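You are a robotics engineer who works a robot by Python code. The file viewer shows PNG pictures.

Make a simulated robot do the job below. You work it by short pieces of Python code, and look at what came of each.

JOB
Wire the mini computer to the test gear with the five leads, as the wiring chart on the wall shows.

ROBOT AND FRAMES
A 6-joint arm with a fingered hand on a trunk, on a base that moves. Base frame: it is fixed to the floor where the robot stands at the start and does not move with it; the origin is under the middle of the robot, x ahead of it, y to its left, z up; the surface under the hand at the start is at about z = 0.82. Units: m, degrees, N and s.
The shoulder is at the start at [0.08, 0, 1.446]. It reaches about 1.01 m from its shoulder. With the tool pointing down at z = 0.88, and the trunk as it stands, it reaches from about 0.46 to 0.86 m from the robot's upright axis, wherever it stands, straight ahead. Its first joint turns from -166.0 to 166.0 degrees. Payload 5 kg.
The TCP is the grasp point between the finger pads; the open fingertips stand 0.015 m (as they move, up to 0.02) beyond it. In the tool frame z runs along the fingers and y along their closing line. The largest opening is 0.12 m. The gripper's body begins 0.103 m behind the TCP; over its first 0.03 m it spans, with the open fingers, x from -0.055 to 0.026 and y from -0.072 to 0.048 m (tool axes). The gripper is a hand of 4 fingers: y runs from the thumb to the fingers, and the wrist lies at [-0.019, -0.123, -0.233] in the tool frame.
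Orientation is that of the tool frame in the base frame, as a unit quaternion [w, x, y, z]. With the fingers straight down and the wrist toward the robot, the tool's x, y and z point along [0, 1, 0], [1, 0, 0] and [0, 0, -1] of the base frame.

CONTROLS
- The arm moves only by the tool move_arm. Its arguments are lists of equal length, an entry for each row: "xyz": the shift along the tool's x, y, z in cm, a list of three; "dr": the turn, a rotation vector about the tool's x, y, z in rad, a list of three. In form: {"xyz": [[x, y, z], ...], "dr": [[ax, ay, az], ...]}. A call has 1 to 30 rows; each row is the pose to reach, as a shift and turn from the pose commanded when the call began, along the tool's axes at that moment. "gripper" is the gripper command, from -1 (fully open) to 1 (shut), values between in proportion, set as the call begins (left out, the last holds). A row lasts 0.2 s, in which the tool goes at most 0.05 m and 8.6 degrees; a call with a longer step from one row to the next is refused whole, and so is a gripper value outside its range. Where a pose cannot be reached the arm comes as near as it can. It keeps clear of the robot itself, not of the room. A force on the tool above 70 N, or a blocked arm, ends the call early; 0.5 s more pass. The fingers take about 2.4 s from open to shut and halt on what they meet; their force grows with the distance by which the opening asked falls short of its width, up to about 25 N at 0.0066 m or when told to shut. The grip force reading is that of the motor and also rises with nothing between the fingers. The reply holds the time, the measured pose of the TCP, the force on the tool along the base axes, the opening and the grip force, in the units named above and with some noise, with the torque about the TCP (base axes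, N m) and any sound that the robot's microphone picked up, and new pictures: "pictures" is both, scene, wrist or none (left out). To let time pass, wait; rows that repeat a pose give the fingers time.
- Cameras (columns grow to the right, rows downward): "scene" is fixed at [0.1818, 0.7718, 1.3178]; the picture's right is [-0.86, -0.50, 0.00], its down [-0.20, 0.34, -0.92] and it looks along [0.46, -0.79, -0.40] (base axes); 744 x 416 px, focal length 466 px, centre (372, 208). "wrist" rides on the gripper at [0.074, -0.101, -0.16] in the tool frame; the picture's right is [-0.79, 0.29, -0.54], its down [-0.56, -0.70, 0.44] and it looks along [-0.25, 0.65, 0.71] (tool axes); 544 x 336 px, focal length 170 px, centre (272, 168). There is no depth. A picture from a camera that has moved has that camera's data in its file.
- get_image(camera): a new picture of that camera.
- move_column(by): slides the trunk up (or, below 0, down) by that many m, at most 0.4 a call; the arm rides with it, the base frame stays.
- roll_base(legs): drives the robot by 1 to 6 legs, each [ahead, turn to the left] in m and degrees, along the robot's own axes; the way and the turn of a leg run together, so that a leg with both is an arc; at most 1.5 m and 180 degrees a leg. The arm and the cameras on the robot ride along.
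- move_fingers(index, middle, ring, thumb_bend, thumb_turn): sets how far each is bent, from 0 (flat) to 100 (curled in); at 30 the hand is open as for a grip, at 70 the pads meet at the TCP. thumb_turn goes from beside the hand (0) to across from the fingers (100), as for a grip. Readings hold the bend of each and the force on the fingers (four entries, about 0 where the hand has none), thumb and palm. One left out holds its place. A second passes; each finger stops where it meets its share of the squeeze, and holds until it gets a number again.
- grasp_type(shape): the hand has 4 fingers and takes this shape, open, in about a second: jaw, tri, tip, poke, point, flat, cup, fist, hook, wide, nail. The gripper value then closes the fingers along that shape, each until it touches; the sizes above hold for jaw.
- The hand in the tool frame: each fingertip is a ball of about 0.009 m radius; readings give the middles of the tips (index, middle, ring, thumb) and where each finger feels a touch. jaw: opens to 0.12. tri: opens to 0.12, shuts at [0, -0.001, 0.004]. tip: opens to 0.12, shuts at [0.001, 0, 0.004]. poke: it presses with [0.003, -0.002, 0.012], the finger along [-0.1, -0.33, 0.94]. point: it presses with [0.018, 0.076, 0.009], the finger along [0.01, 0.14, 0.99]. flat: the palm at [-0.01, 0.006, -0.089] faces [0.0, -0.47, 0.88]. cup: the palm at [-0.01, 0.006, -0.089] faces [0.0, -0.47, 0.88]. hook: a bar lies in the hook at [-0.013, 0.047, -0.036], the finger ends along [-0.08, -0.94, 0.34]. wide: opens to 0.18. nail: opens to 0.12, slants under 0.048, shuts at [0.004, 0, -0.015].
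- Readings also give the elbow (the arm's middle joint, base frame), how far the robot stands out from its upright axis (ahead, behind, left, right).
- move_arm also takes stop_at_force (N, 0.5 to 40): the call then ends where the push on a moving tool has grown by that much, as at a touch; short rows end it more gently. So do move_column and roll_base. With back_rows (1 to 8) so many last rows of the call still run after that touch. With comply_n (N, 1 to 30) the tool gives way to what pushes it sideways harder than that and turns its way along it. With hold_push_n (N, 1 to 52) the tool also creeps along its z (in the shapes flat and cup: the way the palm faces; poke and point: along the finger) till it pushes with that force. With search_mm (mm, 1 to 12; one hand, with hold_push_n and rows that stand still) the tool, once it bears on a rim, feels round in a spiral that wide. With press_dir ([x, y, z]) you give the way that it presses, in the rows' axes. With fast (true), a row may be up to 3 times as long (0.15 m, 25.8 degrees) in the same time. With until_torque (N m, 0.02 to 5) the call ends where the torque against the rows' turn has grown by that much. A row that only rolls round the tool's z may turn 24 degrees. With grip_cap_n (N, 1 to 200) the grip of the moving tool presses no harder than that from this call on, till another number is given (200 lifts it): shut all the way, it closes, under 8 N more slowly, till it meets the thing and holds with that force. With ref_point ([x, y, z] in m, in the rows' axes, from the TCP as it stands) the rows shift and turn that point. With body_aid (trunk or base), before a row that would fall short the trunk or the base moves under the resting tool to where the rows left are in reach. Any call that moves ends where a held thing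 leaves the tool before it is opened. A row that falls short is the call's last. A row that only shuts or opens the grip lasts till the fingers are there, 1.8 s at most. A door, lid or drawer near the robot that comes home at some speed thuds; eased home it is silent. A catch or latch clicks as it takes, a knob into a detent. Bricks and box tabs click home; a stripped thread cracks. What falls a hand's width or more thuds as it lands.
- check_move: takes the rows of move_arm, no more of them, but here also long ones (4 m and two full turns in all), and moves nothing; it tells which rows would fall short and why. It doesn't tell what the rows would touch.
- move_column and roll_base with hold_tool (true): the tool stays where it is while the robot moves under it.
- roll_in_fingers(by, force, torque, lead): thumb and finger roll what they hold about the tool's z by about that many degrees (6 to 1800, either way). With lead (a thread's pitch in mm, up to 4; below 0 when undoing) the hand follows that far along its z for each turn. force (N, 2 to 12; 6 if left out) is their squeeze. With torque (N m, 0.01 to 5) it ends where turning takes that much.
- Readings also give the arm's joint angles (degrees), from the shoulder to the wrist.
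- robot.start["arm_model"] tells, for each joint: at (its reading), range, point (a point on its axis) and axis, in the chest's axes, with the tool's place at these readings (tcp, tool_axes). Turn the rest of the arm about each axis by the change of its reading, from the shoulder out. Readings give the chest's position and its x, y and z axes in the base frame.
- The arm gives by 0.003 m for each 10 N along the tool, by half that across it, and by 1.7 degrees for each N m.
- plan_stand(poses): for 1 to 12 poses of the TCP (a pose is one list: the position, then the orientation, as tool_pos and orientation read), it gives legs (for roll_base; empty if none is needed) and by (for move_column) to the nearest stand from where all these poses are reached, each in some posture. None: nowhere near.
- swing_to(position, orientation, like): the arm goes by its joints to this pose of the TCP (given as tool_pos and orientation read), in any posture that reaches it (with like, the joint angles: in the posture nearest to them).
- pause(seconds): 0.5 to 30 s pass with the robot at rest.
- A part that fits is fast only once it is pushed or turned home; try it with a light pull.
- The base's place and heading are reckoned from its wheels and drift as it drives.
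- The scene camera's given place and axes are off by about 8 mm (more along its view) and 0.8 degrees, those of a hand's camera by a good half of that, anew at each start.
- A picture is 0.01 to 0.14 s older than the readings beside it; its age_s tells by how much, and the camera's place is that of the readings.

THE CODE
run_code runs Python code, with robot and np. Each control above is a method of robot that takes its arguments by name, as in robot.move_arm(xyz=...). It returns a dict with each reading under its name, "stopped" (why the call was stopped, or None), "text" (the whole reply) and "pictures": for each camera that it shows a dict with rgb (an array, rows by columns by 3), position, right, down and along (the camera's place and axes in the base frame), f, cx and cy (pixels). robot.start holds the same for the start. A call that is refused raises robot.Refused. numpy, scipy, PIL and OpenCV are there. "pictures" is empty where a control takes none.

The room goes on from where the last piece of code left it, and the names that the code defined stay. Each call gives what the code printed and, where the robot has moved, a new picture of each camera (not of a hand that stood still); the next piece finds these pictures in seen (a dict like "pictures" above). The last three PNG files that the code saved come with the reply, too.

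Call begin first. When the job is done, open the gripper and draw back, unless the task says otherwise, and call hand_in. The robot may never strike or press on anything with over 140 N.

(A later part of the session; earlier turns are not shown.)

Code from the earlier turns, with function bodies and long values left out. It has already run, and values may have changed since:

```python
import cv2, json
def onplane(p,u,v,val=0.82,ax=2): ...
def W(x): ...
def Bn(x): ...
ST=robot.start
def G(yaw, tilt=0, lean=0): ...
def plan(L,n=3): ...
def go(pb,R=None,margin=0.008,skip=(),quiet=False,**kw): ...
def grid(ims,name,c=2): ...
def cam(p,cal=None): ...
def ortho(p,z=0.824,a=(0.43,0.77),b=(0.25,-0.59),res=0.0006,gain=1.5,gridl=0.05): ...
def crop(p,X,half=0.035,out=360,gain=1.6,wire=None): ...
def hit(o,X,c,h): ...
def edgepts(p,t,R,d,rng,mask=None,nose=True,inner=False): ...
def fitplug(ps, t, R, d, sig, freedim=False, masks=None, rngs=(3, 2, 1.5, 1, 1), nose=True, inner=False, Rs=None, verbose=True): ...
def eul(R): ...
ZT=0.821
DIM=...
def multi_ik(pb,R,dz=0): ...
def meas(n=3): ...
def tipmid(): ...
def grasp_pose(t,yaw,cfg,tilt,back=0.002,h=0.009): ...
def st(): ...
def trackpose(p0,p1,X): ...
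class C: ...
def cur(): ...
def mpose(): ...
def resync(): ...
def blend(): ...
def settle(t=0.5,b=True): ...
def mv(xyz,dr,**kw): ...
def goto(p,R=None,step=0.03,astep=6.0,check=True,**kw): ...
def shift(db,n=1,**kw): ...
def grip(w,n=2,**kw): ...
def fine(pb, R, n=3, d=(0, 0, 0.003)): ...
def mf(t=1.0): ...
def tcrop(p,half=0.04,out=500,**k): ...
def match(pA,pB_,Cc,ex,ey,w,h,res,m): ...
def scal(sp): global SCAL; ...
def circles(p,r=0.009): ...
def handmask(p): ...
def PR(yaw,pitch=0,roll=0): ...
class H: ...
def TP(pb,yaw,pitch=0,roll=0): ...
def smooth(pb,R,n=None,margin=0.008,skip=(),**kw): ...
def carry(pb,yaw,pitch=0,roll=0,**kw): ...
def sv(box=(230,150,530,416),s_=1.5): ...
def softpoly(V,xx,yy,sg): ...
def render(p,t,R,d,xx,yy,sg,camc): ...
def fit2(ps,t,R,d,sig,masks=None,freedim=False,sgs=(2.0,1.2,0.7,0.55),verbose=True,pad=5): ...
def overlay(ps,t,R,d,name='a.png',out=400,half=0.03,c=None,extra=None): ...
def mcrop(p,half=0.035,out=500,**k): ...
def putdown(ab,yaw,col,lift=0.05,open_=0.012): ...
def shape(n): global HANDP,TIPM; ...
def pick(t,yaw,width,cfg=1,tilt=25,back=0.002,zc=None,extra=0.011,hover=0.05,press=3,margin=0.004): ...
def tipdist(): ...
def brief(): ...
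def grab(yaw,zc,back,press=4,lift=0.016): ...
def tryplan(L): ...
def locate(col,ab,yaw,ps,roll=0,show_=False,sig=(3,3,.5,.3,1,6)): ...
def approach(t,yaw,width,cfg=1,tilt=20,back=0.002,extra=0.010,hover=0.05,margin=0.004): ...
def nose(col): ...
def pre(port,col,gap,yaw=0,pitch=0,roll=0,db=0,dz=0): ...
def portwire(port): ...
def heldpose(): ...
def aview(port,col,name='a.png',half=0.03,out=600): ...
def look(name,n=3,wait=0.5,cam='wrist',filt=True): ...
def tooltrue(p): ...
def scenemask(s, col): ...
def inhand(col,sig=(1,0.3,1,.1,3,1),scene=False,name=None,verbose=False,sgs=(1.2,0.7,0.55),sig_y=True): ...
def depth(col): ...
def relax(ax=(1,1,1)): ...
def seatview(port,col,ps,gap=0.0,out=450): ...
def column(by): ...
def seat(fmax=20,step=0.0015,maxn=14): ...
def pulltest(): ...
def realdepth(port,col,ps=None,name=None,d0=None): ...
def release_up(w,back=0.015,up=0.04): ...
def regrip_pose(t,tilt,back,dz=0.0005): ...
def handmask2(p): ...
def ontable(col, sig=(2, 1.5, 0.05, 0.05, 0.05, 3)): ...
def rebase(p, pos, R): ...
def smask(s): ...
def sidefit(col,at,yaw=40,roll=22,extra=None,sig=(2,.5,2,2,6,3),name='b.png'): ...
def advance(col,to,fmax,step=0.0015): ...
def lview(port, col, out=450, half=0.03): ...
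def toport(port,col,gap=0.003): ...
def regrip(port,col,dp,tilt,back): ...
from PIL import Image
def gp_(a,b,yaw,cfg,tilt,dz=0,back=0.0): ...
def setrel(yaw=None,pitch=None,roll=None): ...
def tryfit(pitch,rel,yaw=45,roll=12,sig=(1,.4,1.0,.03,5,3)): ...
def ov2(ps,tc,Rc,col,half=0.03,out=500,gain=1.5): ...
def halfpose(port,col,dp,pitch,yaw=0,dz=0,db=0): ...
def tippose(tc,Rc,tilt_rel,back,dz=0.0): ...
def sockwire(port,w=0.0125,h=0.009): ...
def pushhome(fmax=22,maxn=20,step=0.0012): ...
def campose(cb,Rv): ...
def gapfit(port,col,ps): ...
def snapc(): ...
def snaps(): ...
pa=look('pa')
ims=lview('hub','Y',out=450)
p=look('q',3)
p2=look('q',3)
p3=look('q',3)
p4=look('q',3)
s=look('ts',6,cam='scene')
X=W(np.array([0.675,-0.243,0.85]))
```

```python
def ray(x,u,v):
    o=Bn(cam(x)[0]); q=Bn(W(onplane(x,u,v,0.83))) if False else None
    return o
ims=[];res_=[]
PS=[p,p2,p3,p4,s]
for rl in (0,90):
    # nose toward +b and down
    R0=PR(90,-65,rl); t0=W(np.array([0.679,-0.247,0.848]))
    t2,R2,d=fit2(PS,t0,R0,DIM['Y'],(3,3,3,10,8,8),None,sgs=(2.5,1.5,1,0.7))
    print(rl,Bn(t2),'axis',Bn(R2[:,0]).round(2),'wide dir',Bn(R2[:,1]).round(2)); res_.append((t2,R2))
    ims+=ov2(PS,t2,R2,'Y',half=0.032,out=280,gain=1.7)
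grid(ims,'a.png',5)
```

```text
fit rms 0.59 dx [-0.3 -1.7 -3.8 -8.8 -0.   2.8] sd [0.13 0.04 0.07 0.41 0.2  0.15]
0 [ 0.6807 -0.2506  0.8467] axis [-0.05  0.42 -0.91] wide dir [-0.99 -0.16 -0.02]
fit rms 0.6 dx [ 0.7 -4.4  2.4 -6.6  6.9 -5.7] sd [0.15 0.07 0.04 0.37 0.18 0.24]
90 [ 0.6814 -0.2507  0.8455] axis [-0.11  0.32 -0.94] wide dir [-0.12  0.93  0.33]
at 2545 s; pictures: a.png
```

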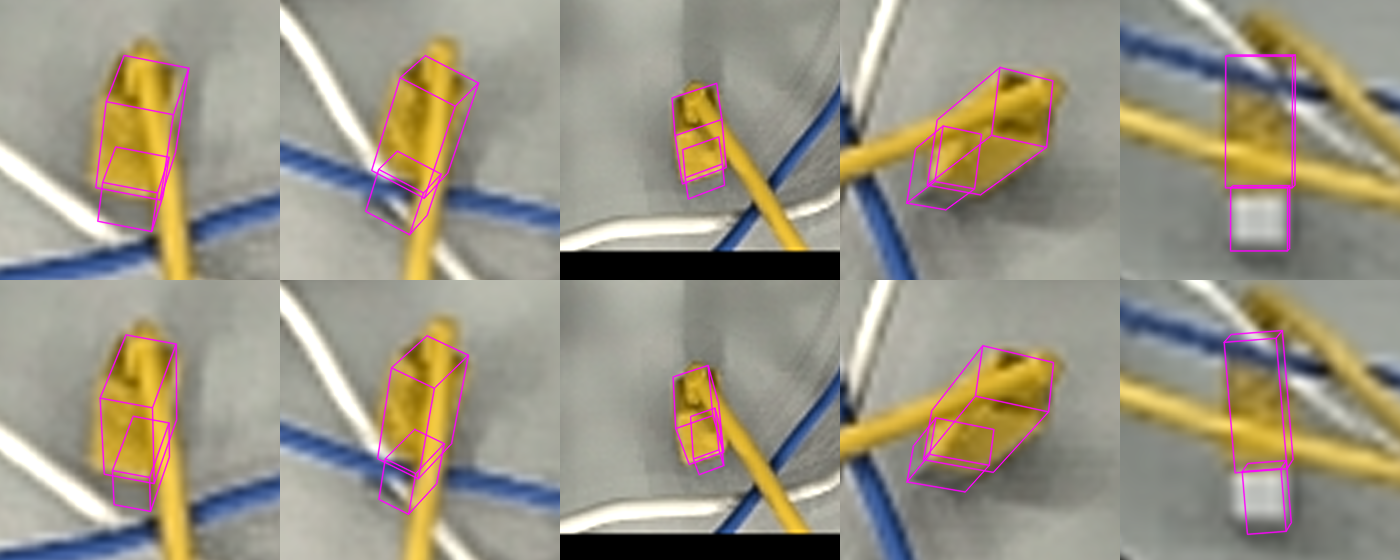

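```python
tY,RY=res_[0]
Rh=G(99,40,0); tm=np.array([0.0008,-0.0007,0.0039])
gpt=tY-RY[:,0]*0.005
q=Bn(gpt-Rh@tm); zt=Bn(Rh[:,2])
print(Bn(gpt),zt)
plan([(q-zt*0.05,Rh),(q,Rh)],6)
grip(0.021,2)
go(q-zt*0.055,Rh,quiet=True,margin=0.004)
pa=look('q',3)
t2,R2,d=fit2([pa,p4,p2,s],tY,RY,DIM['Y'],(1.5,1.5,1.5,4,3,3),None,sgs=(1.5,1,0.7))
print(Bn(t2),'axis',Bn(R2[:,0]).round(2),'wide dir',Bn(R2[:,1]).round(2))
grid(ov2([pa],t2,R2,'Y',half=0.04,out=500,gain=1.7)+ov2([pa],tY,RY,'Y',half=0.04,out=500,gain=1.7),'a.png',2)
```

```text
[ 0.681  -0.2527  0.8512] [-0.1006  0.6349 -0.766 ]
[ 0.687 -0.287  0.892] [ 18.  50.   0.  42.  52. -91. -34.] err 0.0 [(0.002, 'palm', 'prn'), (0.006, 'curled', 'low'), (0.013, 'palm', 'low'), (0.014, 'curled', 'prn'), (0.014, 'index', 'low'), (0.026, 'curled', 'rail')]
[ 0.682 -0.256  0.854] [ 17.  45.   0.  46.  52. -89. -34.] err 0.0 [(0.007, 'palm', 'low'), (0.011, 'curled', 'low'), (0.013, 'curled', 'rail'), (0.015, 'index', 'low'), (0.016, 'palm', 'prn'), (0.021, 'index', 'rail')]
Traceback (most recent call last):
  File "code239", line 8, in <module>
    go(q-zt*0.055,Rh,quiet=True,margin=0.004)
    ~~^^^^^^^^^^^^^^^^^^^^^^^^^^^^^^^^^^^^^^^
  File "code8", line 47, in go
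    if bad: raise RuntimeError(str(bad))
            ^^^^^^^^^^^^^^^^^^^^^^^^^^^^
RuntimeError: (0.002, 'palm', 'prn')
at 2545 s; pictures: scene, wrist
```

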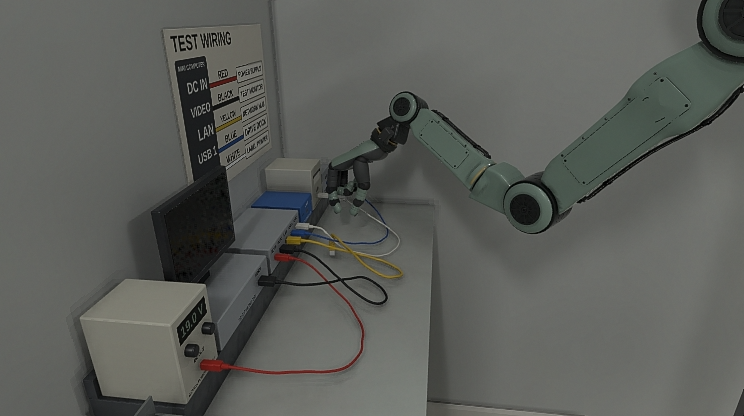

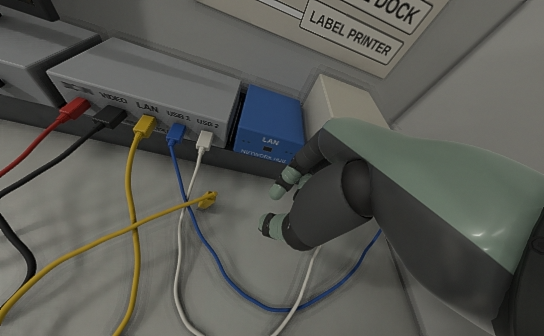

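```python
Rh=G(91,32,0)
q=Bn(gpt-Rh@tm); zt=Bn(Rh[:,2])
plan([(q-zt*0.05,Rh),(q,Rh)],6)
go(q-zt*0.05,Rh,quiet=True,margin=0.008)
pa=look('q',3)
t2,R2,d=fit2([pa,p4,p2,s],tY,RY,DIM['Y'],(1.5,1.5,1.5,4,3,3),None,sgs=(1.5,1,0.7))
print(Bn(t2),'axis',Bn(R2[:,0]).round(2),'wide dir',Bn(R2[:,1]).round(2))
grid(ov2([pa],t2,R2,'Y',half=0.04,out=500,gain=1.7)+ov2([pa],tY,RY,'Y',half=0.04,out=500,gain=1.7),'a.png',2)
```

```text
[ 0.682 -0.282  0.897] [ 17.  40.   0.  67.  45. -90. -22.] err 0.0 [(0.021, 'palm', 'prn'), (0.023, 'curled', 'low'), (0.024, 'index', 'low'), (0.028, 'curled', 'prn'), (0.039, 'palm', 'low'), (0.043, 'curled', 'rail')]
[ 0.682 -0.255  0.854] [ 15.  36.   0.  66.  45. -86. -24.] err 0.0 [(0.02, 'index', 'low'), (0.021, 'palm', 'low'), (0.021, 'tips', 'table'), (0.022, 'curled', 'low'), (0.022, 'curled', 'rail'), (0.025, 'index', 'rail')]
fit rms 0.59 dx [ 0.6 -0.7 -0.7  0.6  0.3  0. ] sd [0.14 0.07 0.08 0.56 0.27 0.24]
[ 0.6815 -0.2509  0.8458] axis [-0.05  0.41 -0.91] wide dir [-0.99 -0.15 -0.02]
at 2547 s; pictures: scene, wrist, a.png
```

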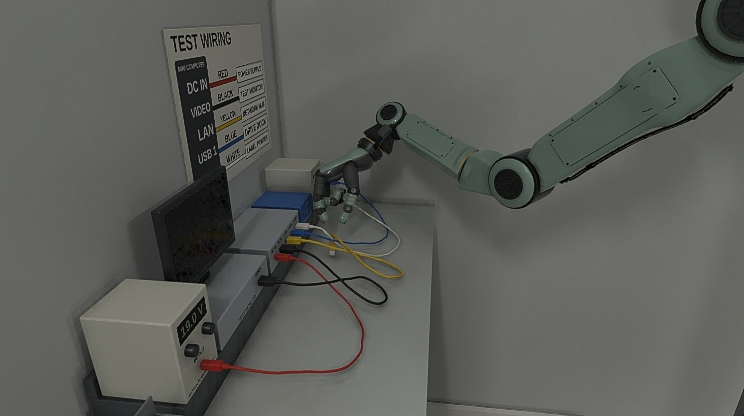

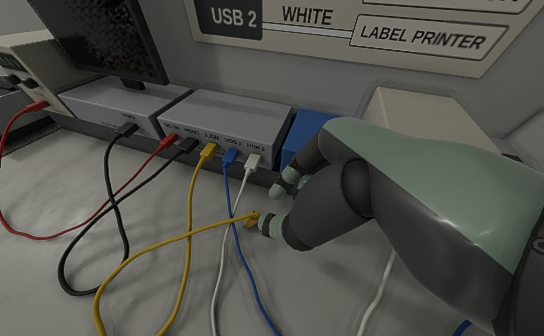

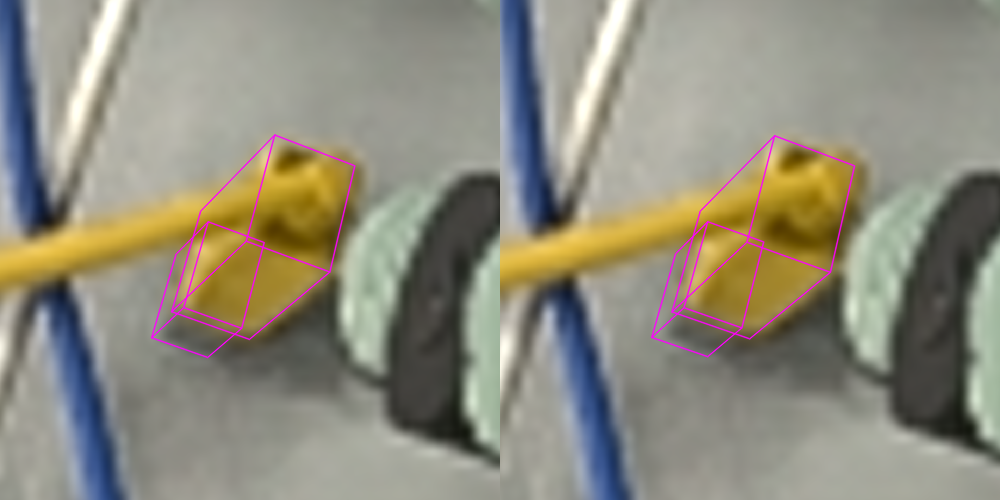

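```python
tY,RY=t2,R2
gpt=tY-RY[:,0]*0.005+W(np.array([0,-0.0005,0]))
q=Bn(gpt-Rh@tm)
go(q-zt*0.015,Rh,quiet=True,margin=0.008); settle()
fine(q,Rh,2,d=tuple(-zt*0.006))
print(mf())
pa=look('q',2)
ims=ov2([pa],tY,RY,'Y',half=0.04,out=450,gain=1.7)
grip(0,7,grip_cap_n=5); print(mf()); brief(); print(ST.get('touch'))
pa=look('q',2); pos3,Rt3=pa['tool']
H.off=Rt3.T@(tY-pos3); H.Rrel=RY.T@Rt3
ims+=ov2([pa],tY,RY,'Y',half=0.04,out=450,gain=1.7)
shift((0,-0.008,0.006),3); print(mf()); brief()
pa=look('q',2); s=look('ts',4,cam='scene'); pos3,Rt3=pa['tool']
ims+=ov2([pa,s],pos3+Rt3@H.off,Rt3@H.Rrel.T,'Y',half=0.04,out=450,gain=1.7)
grid(ims,'a.png',2)
```

```text
[-0.3349  0.3725  0.04  ]
[-0.234   0.0082  0.14  ]
pB [ 0.6824 -0.256   0.8534] tipz 29.1 F [-0.2  0.   0.1] d 27.2 gf 4.9 ff 5.2 5.2 mid [1.2 0.  4.7]
[[0.0008, 0.007, 0.0052], None, None, [0.0008, -0.0072, 0.0037]]
[ 0.2027  0.1015 -0.33  ]
pB [ 0.6824 -0.264   0.8594] tipz 35.1 F [ 0.2  0.1 -0.3] d 27.2 gf 5.2 ff 5.2 5.2 mid [1.2 0.  4.7]
at 2559 s; pictures: scene, wrist, a.png
```

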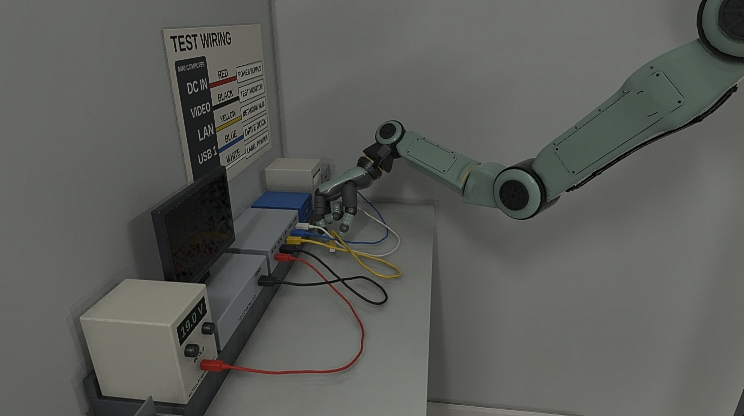

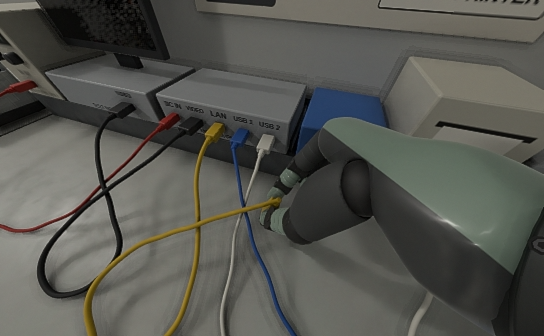

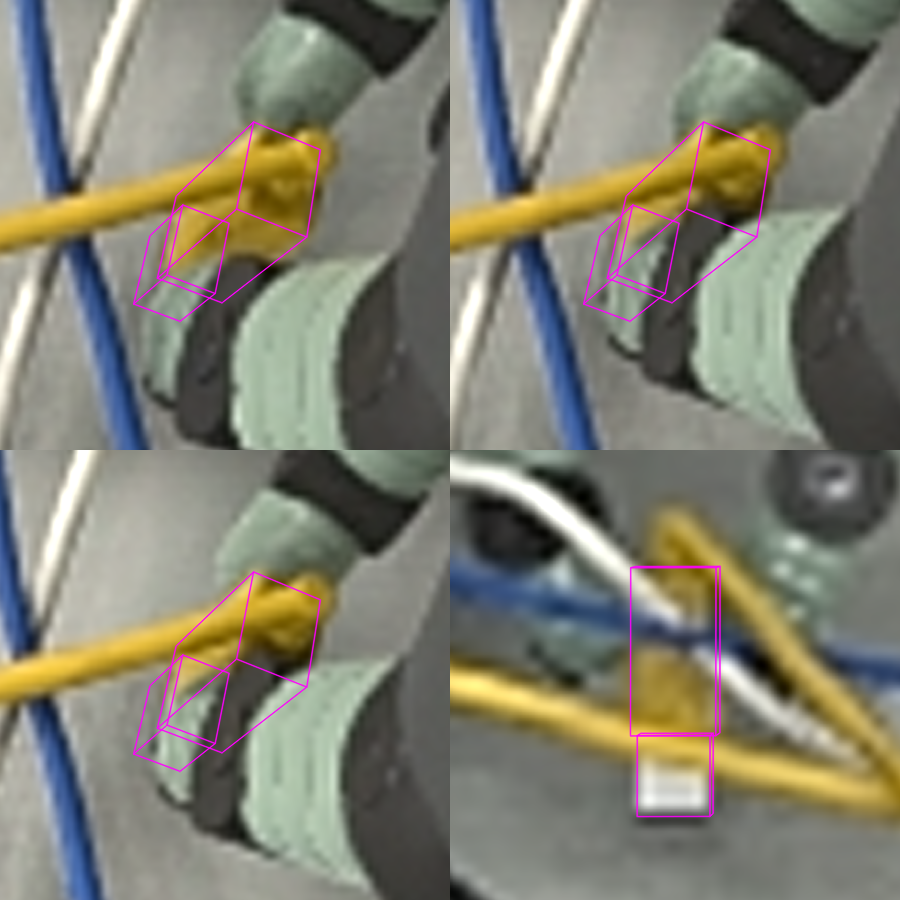

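```python
def tipto(P,Rh,**kw):
    smooth(Bn(W(np.array(P))-Rh@tm),Rh,**kw)
L=[((0.675,-0.29,0.868),G(93,15,0)),((0.675,-0.32,0.868),G(103,-10,0)),((0.68,-0.345,0.862),G(116,-30,0)),((0.675,-0.335,0.833),G(116,-30,0))]
plan([(Bn(W(np.array(P))-Rh_@tm),Rh_) for P,Rh_ in L],5)
for P,Rh_ in L[:3]:
    tipto(P,Rh_,margin=0.006); print(np.round(mf(),1),tipdist())
settle()
pa=look('q',2); s=look('ts',5,cam='scene'); pos3,Rt3=pa['tool']
tc=pos3+Rt3@H.off; Rc=Rt3@H.Rrel.T; print(Bn(tc),eul(Rc))
grid(ov2([pa,s],tc,Rc,'Y',half=0.04,out=500,gain=1.7),'a.png',2)
```

```text
[ 0.676 -0.292  0.872] [ 14.  35.   0.  77.  33. -88. -28.] err 0.0 [(0.027, 'curled', 'low'), (0.027, 'index', 'low'), (0.028, 'palm', 'prn'), (0.036, 'curled', 'prn'), (0.038, 'index', 'rail')]
[ 0.676 -0.32   0.872] [ 10.  31.   0.  86.  19. -84. -45.] err 0.0 [(0.025, 'curled', 'low'), (0.032, 'index', 'low'), (0.038, 'curled', 'prn'), (0.038, 'tips', 'table'), (0.039, 'palm', 'prn')]
[ 0.68  -0.344  0.866] [ 10.  25.   0.  91.  18. -73. -66.] err 0.0 [(0.026, 'curled', 'low'), (0.032, 'tips', 'table'), (0.039, 'index', 'low'), (0.039, 'index', 'rail'), (0.041, 'curled', 'prn')]
[ 0.675 -0.334  0.837] [  9.  23.   0.  90.  18. -70. -67.] err 0.0 [(0.003, 'tips', 'table'), (0.012, 'thumb', 'table'), (0.015, 'index', 'table'), (0.031, 'curled', 'low'), (0.035, 'curled', 'rail')]
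[ 0.2  0.1 -0.2] 27.2
[ 0.2  0.1 -0.2] 27.2
[-0.   0.  -0.2] 27.2
[ 0.6802 -0.348   0.8567] [-68.5996  52.9482 168.6249]
at 2569 s; pictures: scene, wrist, a.png
```

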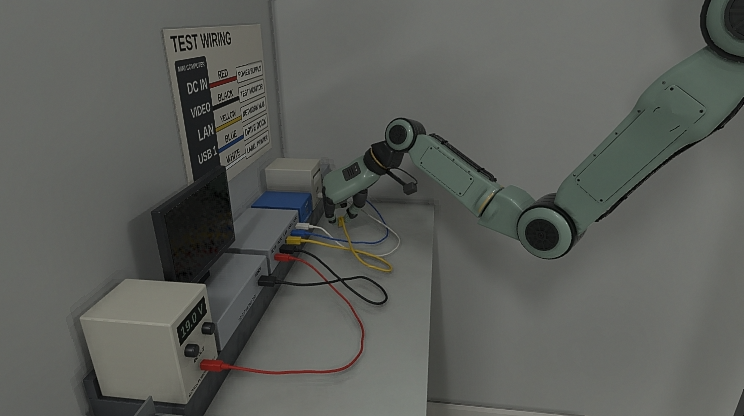

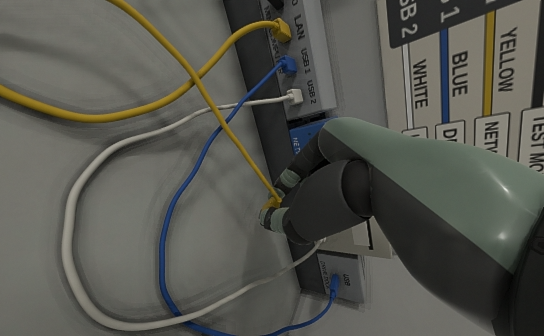

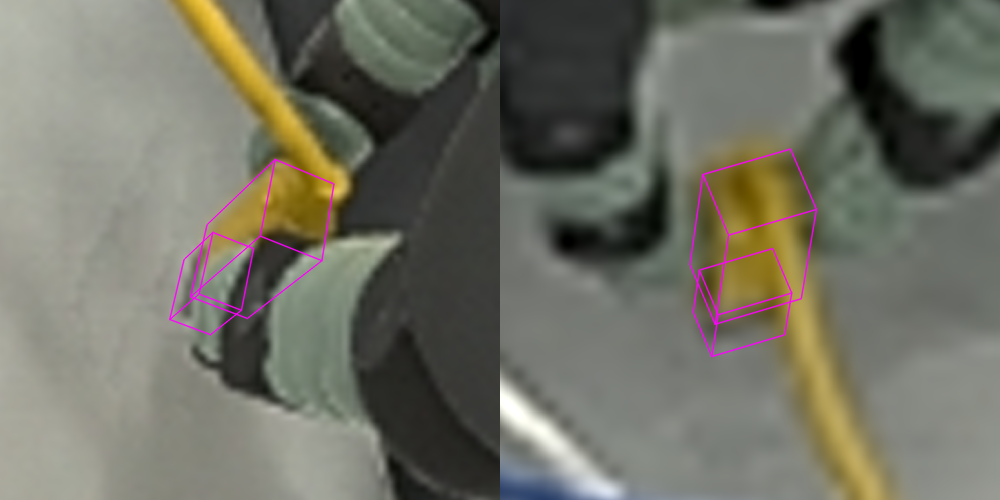

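```python
Rh=G(128,-30,0)
tipto((0.685,-0.35,0.853),Rh,margin=0.004); settle()
grip(0,2,grip_cap_n=3)
dirv=np.array([np.cos(np.radians(-54)),np.sin(np.radians(-54)),0])
ims=[];log=[]
z=0.853
for i in range(16):
    dz=-0.0015
    h0=z-ZT; h1=h0+dz
    def hor(h): 
        h=min(h-0.002,0.0255); return np.sqrt(0.0315**2-h**2)
    dx=-(hor(h1)-hor(h0))*0.7
    shift(tuple(dirv*dx+np.array([0,0,dz])),1); z+=dz; f=mf(); log.append(np.round(f,1).tolist())
    if i%4==3:
        pa=look('q',1); ims.append(crop(pa,pa['tool'][0],0.045,330,gain=1.7)[0])
    if f[2]>2.5 or z<ZT+0.0105: break
print(log); brief()
pa=look('q',2); s=look('ts',5,cam='scene')
ims+=[crop(x,pa['tool'][0],0.045,330,gain=1.7)[0] for x in (pa,s)]
grid(ims,'a.png',3)
```

```text
[[0.1, 0.1, -0.0], [0.2, 0.1, -0.1], [-0.1, 0.2, -0.1], [0.0, 0.0, -0.5], [-0.2, -0.1, 0.3], [-0.4, 0.4, 1.3], [-0.3, -0.0, 0.9], [-0.4, 0.2, 0.8], [0.1, 0.1, 1.0], [0.1, -0.2, 0.7], [-0.0, -0.1, 0.8], [0.1, 0.2, 0.4], [-0.2, -0.2, 0.4], [-0.0, 0.2, 0.4], [0.4, -0.8, 2.6]]
pB [ 0.6807 -0.3419  0.8345] tipz 8.4 F [ 0.4 -0.8  2.6] d 28.4 gf 3.0 ff 6.1 3.7 mid [ 1.6 -0.1  4.9]
at 2597 s; pictures: scene, wrist, a.png
```

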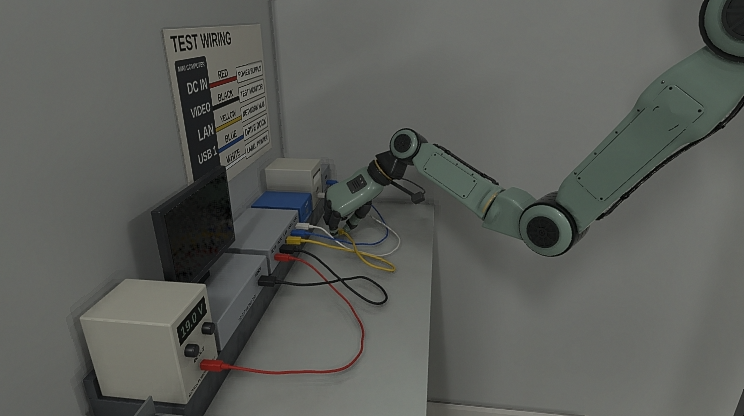

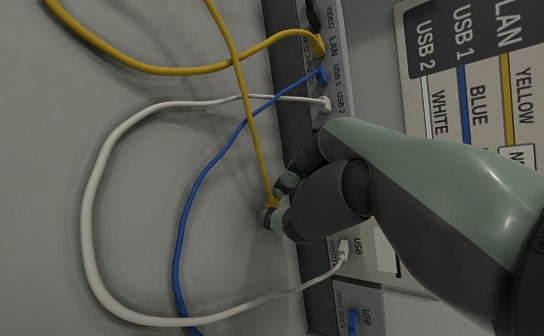

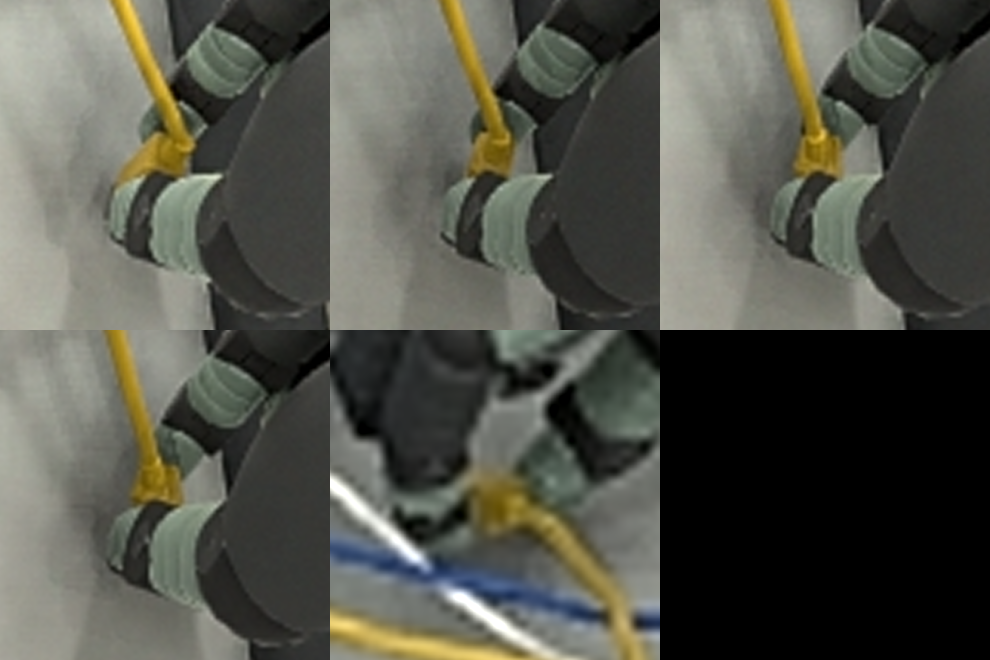

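```python
grip(0.024,4); resync()
shift((0,0,0.02),4); print(mf())
shift((-0.01,0,0.06),4)
go((0.63,-0.33,0.95),G(70,5,0),quiet=True)
go((0.62,-0.31,0.92),G(10,20,0),quiet=True)
p3=look('q',3)
shape('nail'); grip(0.023,3)
go((0.645,-0.36,0.885),G(-35,20,0),quiet=True)
p2=look('q',3); s=look('ts',5,cam='scene')
Image.fromarray(ortho(p2,ZT+0.005,(0.56,0.78),(-0.2,-0.47),0.0004)).save('o.png')
```

```text
>> stopped in row 3: the held thing left the tool; the commanded pose is now the measured one
[ 0.0626 -0.1655  0.07  ]
at 2616 s; pictures: scene, wrist, o.png
```

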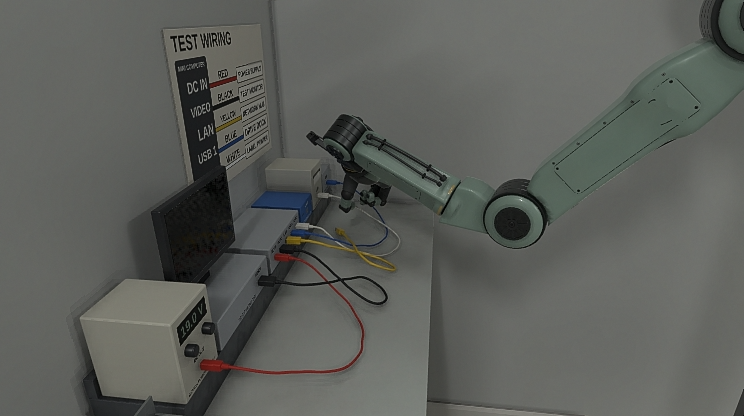

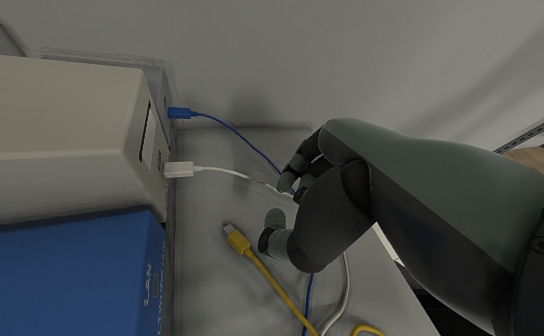

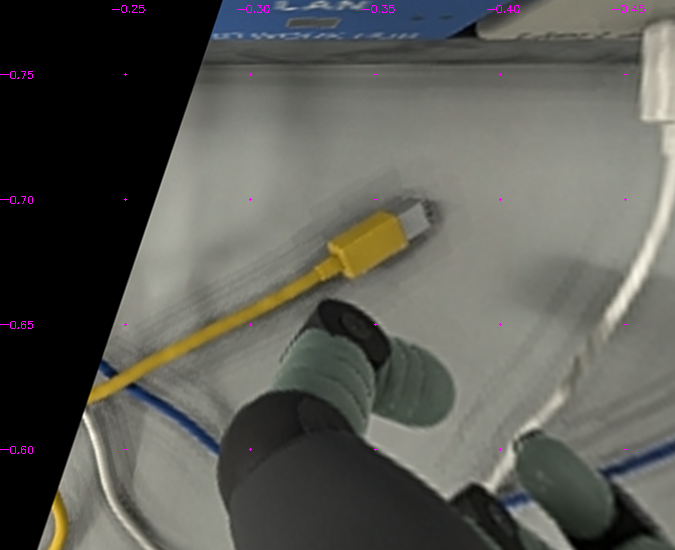

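```python
go((0.66,-0.32,0.875),G(-55,22,0),quiet=True)
p4=look('q',3)
ims=[];res_=[]
for rl,z in ((0,0.8275),(90,0.829)):
    t0=W(np.array([0.682,-0.347,z])); R0=PR(-61,-4,rl)
    t2,R2,d=fit2([p2,p3,p4],t0,R0,DIM['Y'],(2,1,1,3,3,4),[handmask2(x) for x in (p2,p3,p4)],sgs=(1.5,1,0.7,0.55))
    print(rl,Bn(t2),eul(R2)); res_.append((t2,R2))
    ims+=ov2([p2,p3,p4,s],t2,R2,'Y',half=0.028,out=330,gain=1.8)
grid(ims,'a.png',4)
t2,R2=res_[0]
for tilt in (20,24):
    plan([grasp_pose(t2,eul(R2)[0],1,tilt,0.004)],8)
```

```text
fit rms 0.47 dx [-0.5  1.6  4.5 10.4 11.  -3.1] sd [0.06 0.06 0.17 0.48 0.35 0.18]
0 [ 0.6833 -0.346   0.832 ] [-63.16    15.2416  10.0699]
fit rms 0.49 dx [-1.4  3.5 -1.6 10.3  1.4 -2.6] sd [0.07 0.18 0.06 0.39 0.23 0.51]
90 [ 0.6829 -0.3452  0.8326] [-59.4076   6.5082 100.4615]
[ 0.681 -0.345  0.814] [ -8.  62.   0.  12. -37. -93. 150.] err 0.5 [(-0.001, 'tips', 'table'), (0.002, 'index', 'table'), (0.003, 'thumb', 'table'), (0.011, 'wrist', 'low'), (0.013, 'curled', 'table'), (0.016, 'thumb', 'rail'), (0.017, 'thumb', 'low'), (0.036, 'cam', 'prn')]
[ 0.682 -0.346  0.814] [ -9.  55.   0.  25. -40. -97. 149.] err 0.0 [(-0.001, 'tips', 'table'), (0.002, 'index', 'table'), (0.003, 'thumb', 'table'), (0.01, 'curled', 'table'), (0.01, 'wrist', 'low'), (0.017, 'thumb', 'rail'), (0.018, 'thumb', 'low'), (0.043, 'arm', 'low')]
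at 2618 s; pictures: scene, wrist, a.png
```

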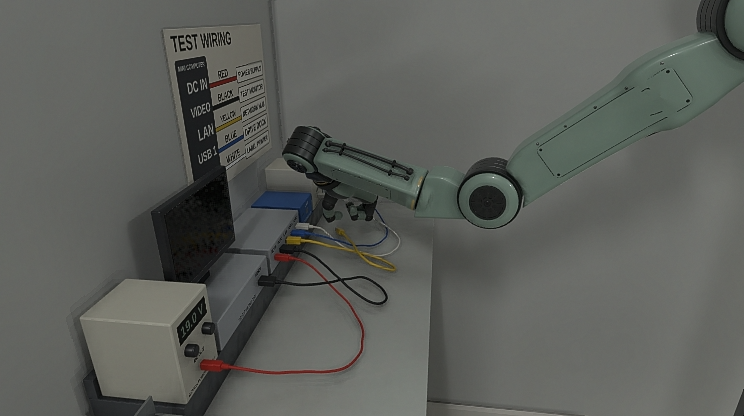

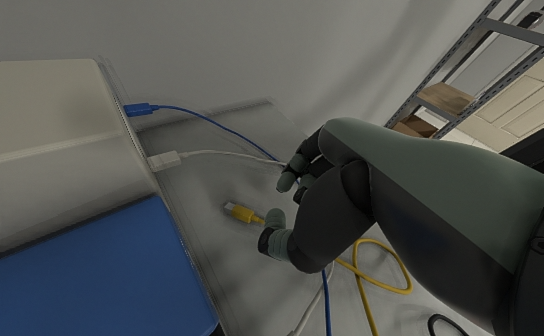

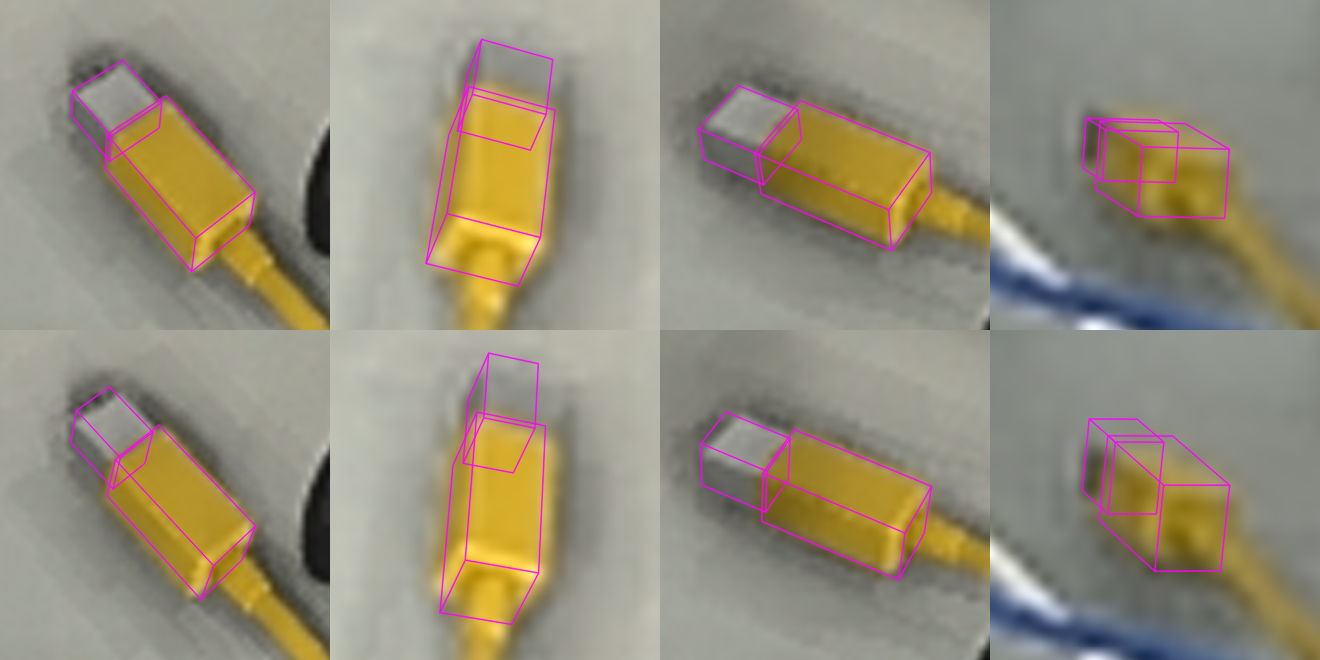

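```python
go((0.64,-0.33,0.92),G(-35,22,0),quiet=True)
shape('tip'); grip(0.022,3)
tY=W(np.array([0.6832,-0.3462,0.8312])); RY=PR(-62.5,-13,4)
q,R=tippose(tY,RY,34,0.005,dz=0.0)
plan([(q+np.array([-0.008,0.014,0.035]),R),(q,R)],8)
go(q+np.array([-0.012,0.022,0.035]),R,quiet=True,margin=0.004)
pa=look('pa',3)
t2,R2,d=fit2([p2,p3,p4,pa],tY,RY,DIM['Y'],(1,1,1,3,3,2),[handmask2(x) for x in (p2,p3,p4,pa)],sgs=(1.2,1,0.7,0.55))
print(Bn(t2),eul(R2))
go(q+np.array([-0.002,0.003,0.015]),R,quiet=True,margin=0.002,step=0.004,stop_at_force=4); print(ST['stopped']); settle(); print(mf())
fine(q+np.array([0,0,0.003]),R,2,d=(0,0,0.004))
f0=mf(); print(f0)
for i in range(5):
    shift((0,0,-0.0007),1); f=mf(); ff=ST['finger forces']; print(np.round(f,1),ff[0],ff[4],end=' | ')
    if f[2]-f0[2]>0.7: break
brief()
p=look('pa',2)
grid(ov2([pa,p],t2,R2,'Y',half=0.035,out=500,gain=1.9),'a.png',2)
```

```text
[ 0.671 -0.326  0.871] [  -8.   47.    0.   53.  -38. -112.  137.] err 0.0 [(0.036, 'tips', 'table'), (0.042, 'thumb', 'low'), (0.048, 'thumb', 'table'), (0.049, 'thumb', 'rail'), (0.051, 'index', 'table'), (0.055, 'tips', 'rail'), (0.056, 'tips', 'low'), (0.067, 'curled', 'table')]
[ 0.679 -0.34   0.836] [  -7.   50.    0.   41.  -37. -104.  141.] err 0.0 [(0.001, 'tips', 'table'), (0.013, 'thumb', 'table'), (0.016, 'index', 'table'), (0.032, 'curled', 'table'), (0.034, 'thumb', 'low'), (0.034, 'thumb', 'rail'), (0.037, 'wrist', 'low'), (0.047, 'tips', 'rail')]
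fit rms 0.46 dx [-0.   0.1  0.8  9.3  2.  -1. ] sd [0.07 0.06 0.13 0.41 0.29 0.17]
[ 0.6833 -0.3463  0.832 ] [-63.1766  15.0849  13.0943]
None
[ 0.0169  0.0687 -0.3   ]
[ 0.0736 -0.1915  0.22  ]
[ 0.  -0.   0.1] 0.0 0.0 | [ 0.   0.1 -0. ] 0.0 0.0 | [-0.2 -0.   1.3] 1.9 0.1 | pB [ 0.6791 -0.3405  0.8365] tipz 12.0 F [-0.2 -0.   1.3] d 43.3 gf 0.1 ff 1.9 0.1 mid [ 0.  -0.9  3.9]
at 2636 s; pictures: scene, wrist, a.png
```

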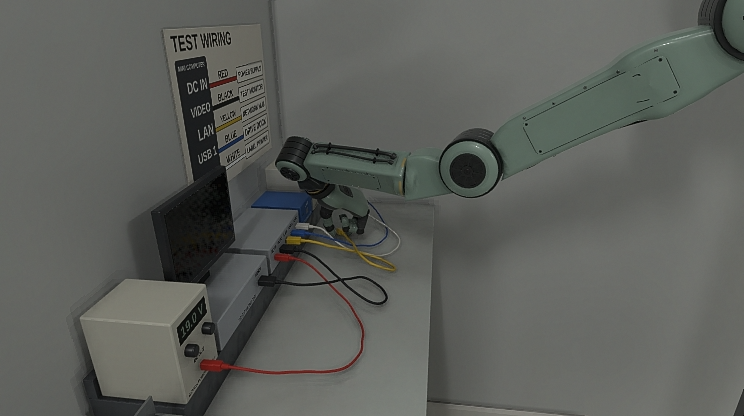

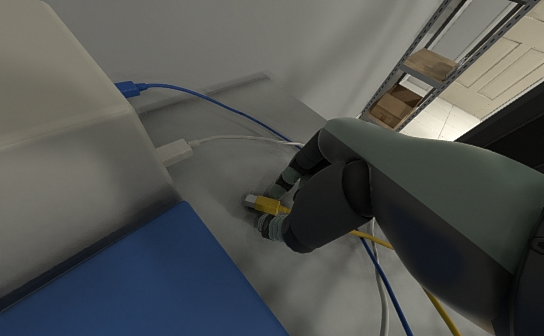

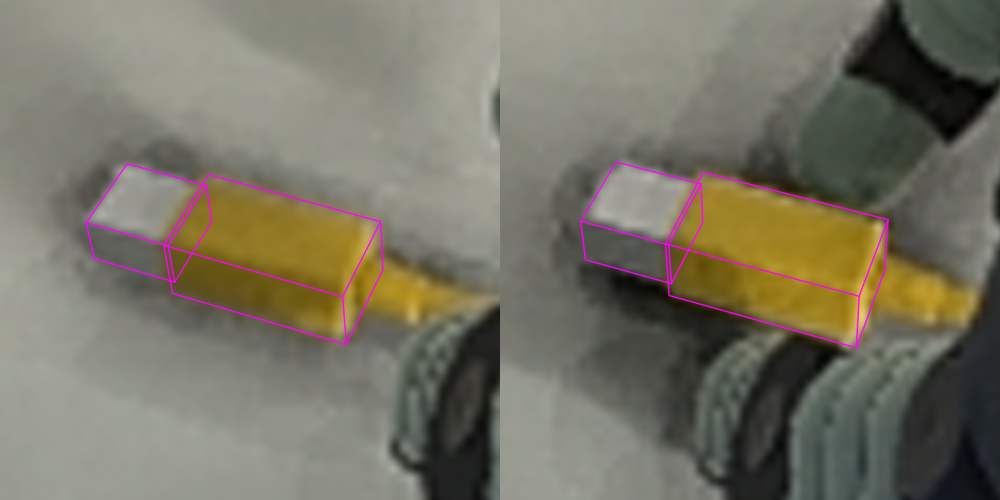

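```python
tY,RY=t2,R2
q,R=tippose(tY,PR(-63,-15,8),35,0.005,dz=0.0006)
shift((0,0,0.003),1)
fine(q+np.array([0,0,0.0005]),R,2,d=(0,0,0.003)); print(mf()); brief()
grip(0,7,grip_cap_n=5); print(mf()); brief()
pa=look('pa',2)
grip(0,3,grip_cap_n=200); print(mf()); brief(); print(ST.get('touch'))
pb2=look('pa',2); pos3,Rt3=pb2['tool']
H.off=Rt3.T@(tY-pos3); H.Rrel=RY.T@Rt3; H.ref=pb2
print(H.off*1000,tipmid()*1000, 'rel',(RY.T@(tY-pos3-Rt3@tipmid())*1000).round(1))
shift((0,0,0.008),3); brief()
shift((-0.003,0.002,0.015),4); settle(); brief(); print(ST.get('touch'))
pc=look('pa'); pos3,Rt3=pc['tool']
ims=ov2([pa,pb2],tY,RY,'Y',half=0.033,out=450,gain=2)+ov2([pc],pos3+Rt3@H.off,Rt3@H.Rrel.T,'Y',half=0.033,out=450,gain=2)
grid(ims,'a.png',3)
```

```text
[-0.4064  0.0886  1.24  ]
pB [ 0.6793 -0.3409  0.8376] tipz 13.2 F [-0.4  0.1  1.2] d 42.2 gf 0.0 ff 1.2 0.0 mid [ 0.4 -1.4  4.1]
[-0.0653 -0.0815  0.51  ]
pB [ 0.6793 -0.3409  0.8376] tipz 13.5 F [-0.1 -0.1  0.5] d 29.4 gf 4.9 ff 4.4 4.5 mid [ 1.3 -2.   4.2]
[ 0.1403  0.3208 -0.1   ]
pB [ 0.6794 -0.3413  0.8373] tipz 13.0 F [ 0.1  0.3 -0.1] d 26.4 gf 25.2 ff 24.2 24.1 mid [-0.1 -1.4  3.8]
[[0.0014, 0.0064, 0.004], None, None, [0.0001, -0.0072, 0.0038]]
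[ 3.9486 -0.6998  7.2639] [ 0.5  -0.9   3.75] rel [ 4.8 -0.3 -0.9]
pB [ 0.6794 -0.3413  0.8453] tipz 21.1 F [-0.1  0.6 -0.2] d 25.4 gf 25.2 ff 23.7 23.7 mid [ 0.5 -0.9  3.8]
pB [ 0.6763 -0.3389  0.8604] tipz 36.2 F [ 0.   0.1 -0.4] d 25.4 gf 25.2 ff 23.7 23.7 mid [ 0.5 -0.9  3.8]
[[0.0014, 0.006, 0.0043], None, None, [-0.0004, -0.0092, 0.003]]
at 2648 s; pictures: scene, wrist, a.png
```

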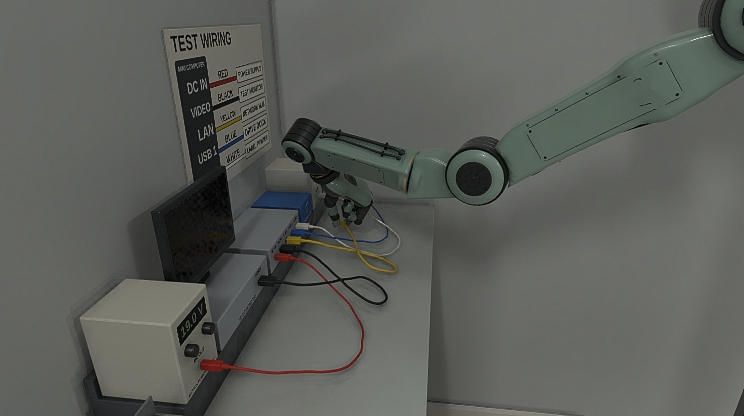

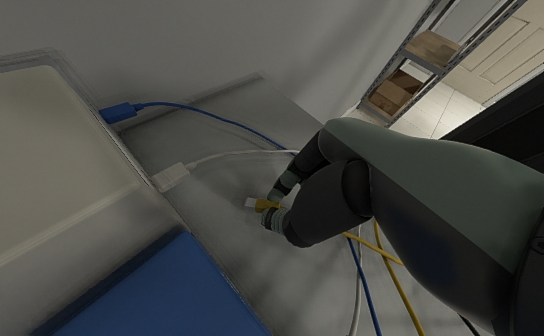

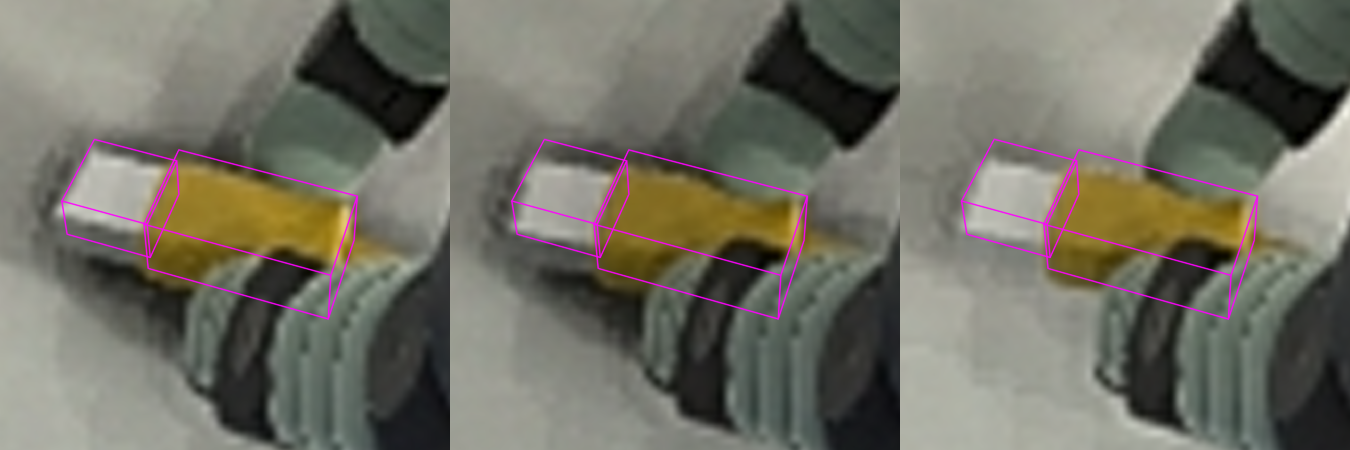

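```python
H.off=H.off+H.Rrel.T@np.array([0,0.0013,0])
setrel(roll=eul(heldpose()[1])[2]-3)
carry((0.675,-0.335,0.88),-35,0,5,margin=0.004)
carry((0.685,-0.32,0.895),0,0,0,margin=0.004)
p_,R_=pre('hub','Y',0.025); smooth(p_,R_,margin=0.004); settle()
pw3=look('q',3); ps3=look('ts',8,cam='scene')
pos3,Rt3=pw3['tool']
tc=pos3+Rt3@H.off; Rc=Rt3@H.Rrel.T
print(eul(Rc), 'hand',eul(Rt3@G(0,0,0).T@PR(0,0,0))); brief(); print(ST.get('touch'))
ims=[crop(x,tc+Rc[:,0]*0.004,0.034,520,gain=1.7)[0] for x in (pw3,ps3)]
ims+=ov2([pw3,ps3],tc,Rc,'Y',half=0.034,out=520,gain=1.7)
grid(ims,'b.png',2)
```

```text
[-0.1886  0.106   0.2403] hand [  1.2533 -34.8915  -2.0718]
pB [ 0.694  -0.319   0.8985] tipz 74.7 F [-0.2  0.1 -0.2] d 25.5 gf 25.0 ff 22.6 23.0 mid [ 0.8 -1.   4. ]
[[0.0017, 0.0069, 0.0043], None, None, [0.0003, -0.0083, 0.0026]]
at 2658 s; pictures: scene, wrist, b.png
```

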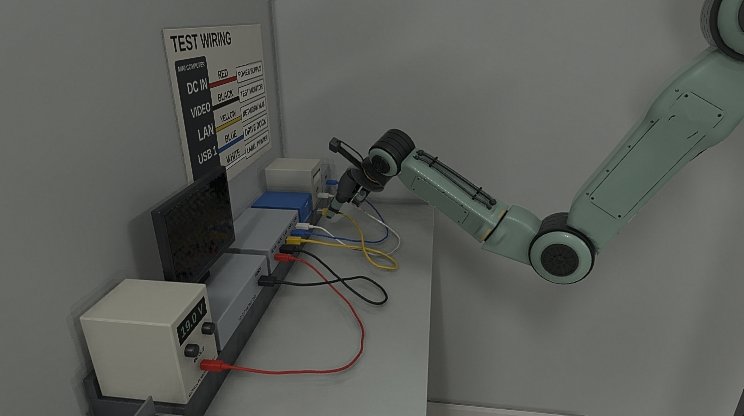

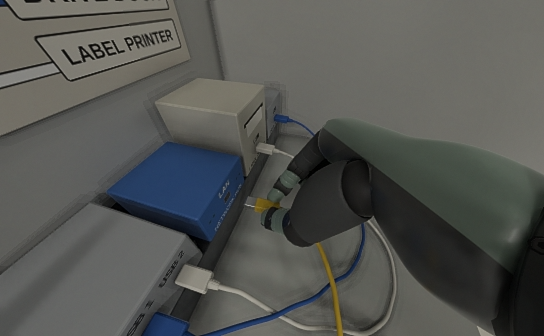

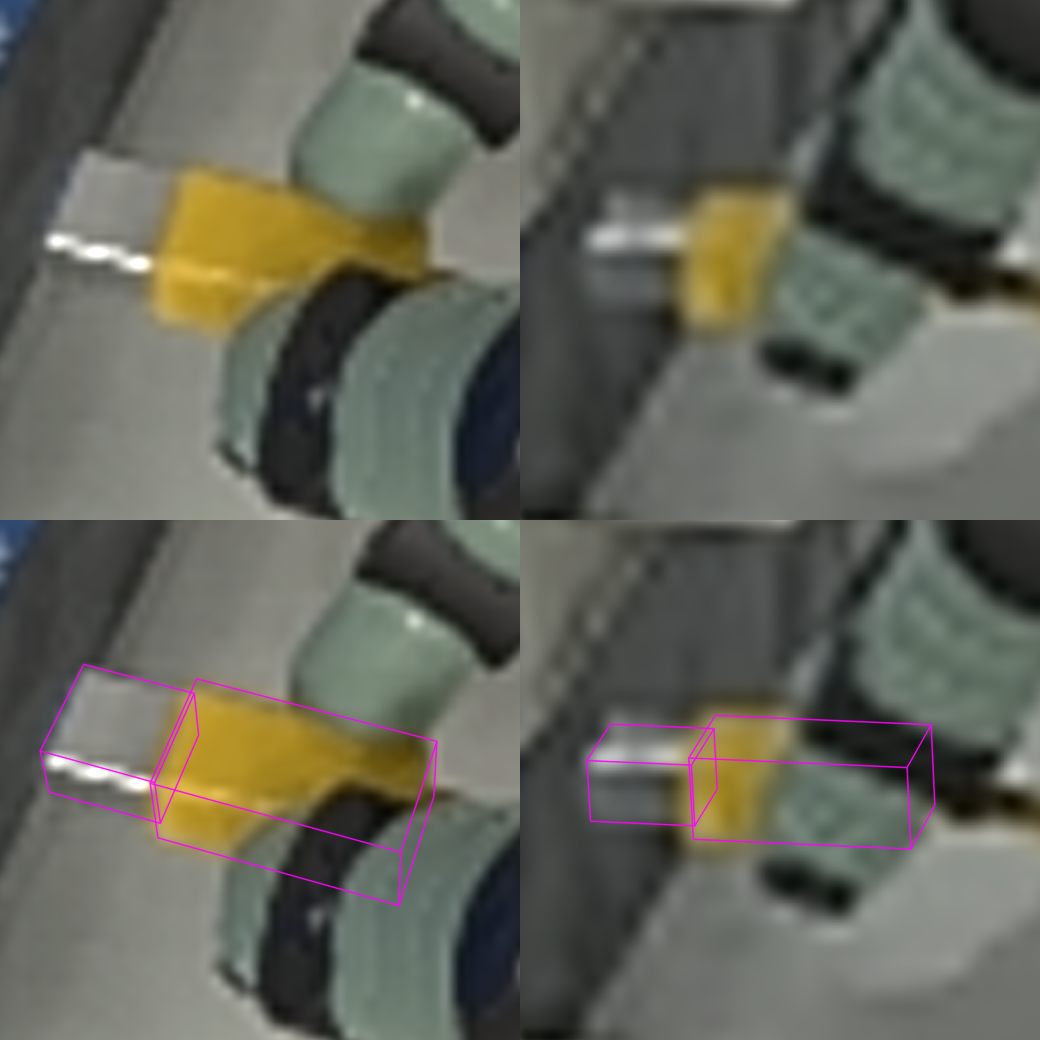

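```python
t2=tc+Rc@np.array([0.0004,0.0003,0.0005]); R2=PR(2.3,1,0)
ims=ov2([pw3,ps3],t2,R2,'Y',half=0.03,out=450,gain=1.7)
H.off=Rt3.T@(t2-pos3); H.Rrel=R2.T@Rt3; H.ref=pw3
ims+=[cv2.resize(np.asarray(i),(450,450)) for i in toport('hub','Y')]
grid(ims,'lv.png',2)
```

```text
pB [ 0.7175 -0.3177  0.899 ] tipz 75.4 F [ 0.5 -0.5  0.8] d 25.9 gf 24.3 ff 23.0 23.1 mid [ 0.6 -1.2  3.4]
at 2666 s; pictures: scene, wrist, lv.png
```

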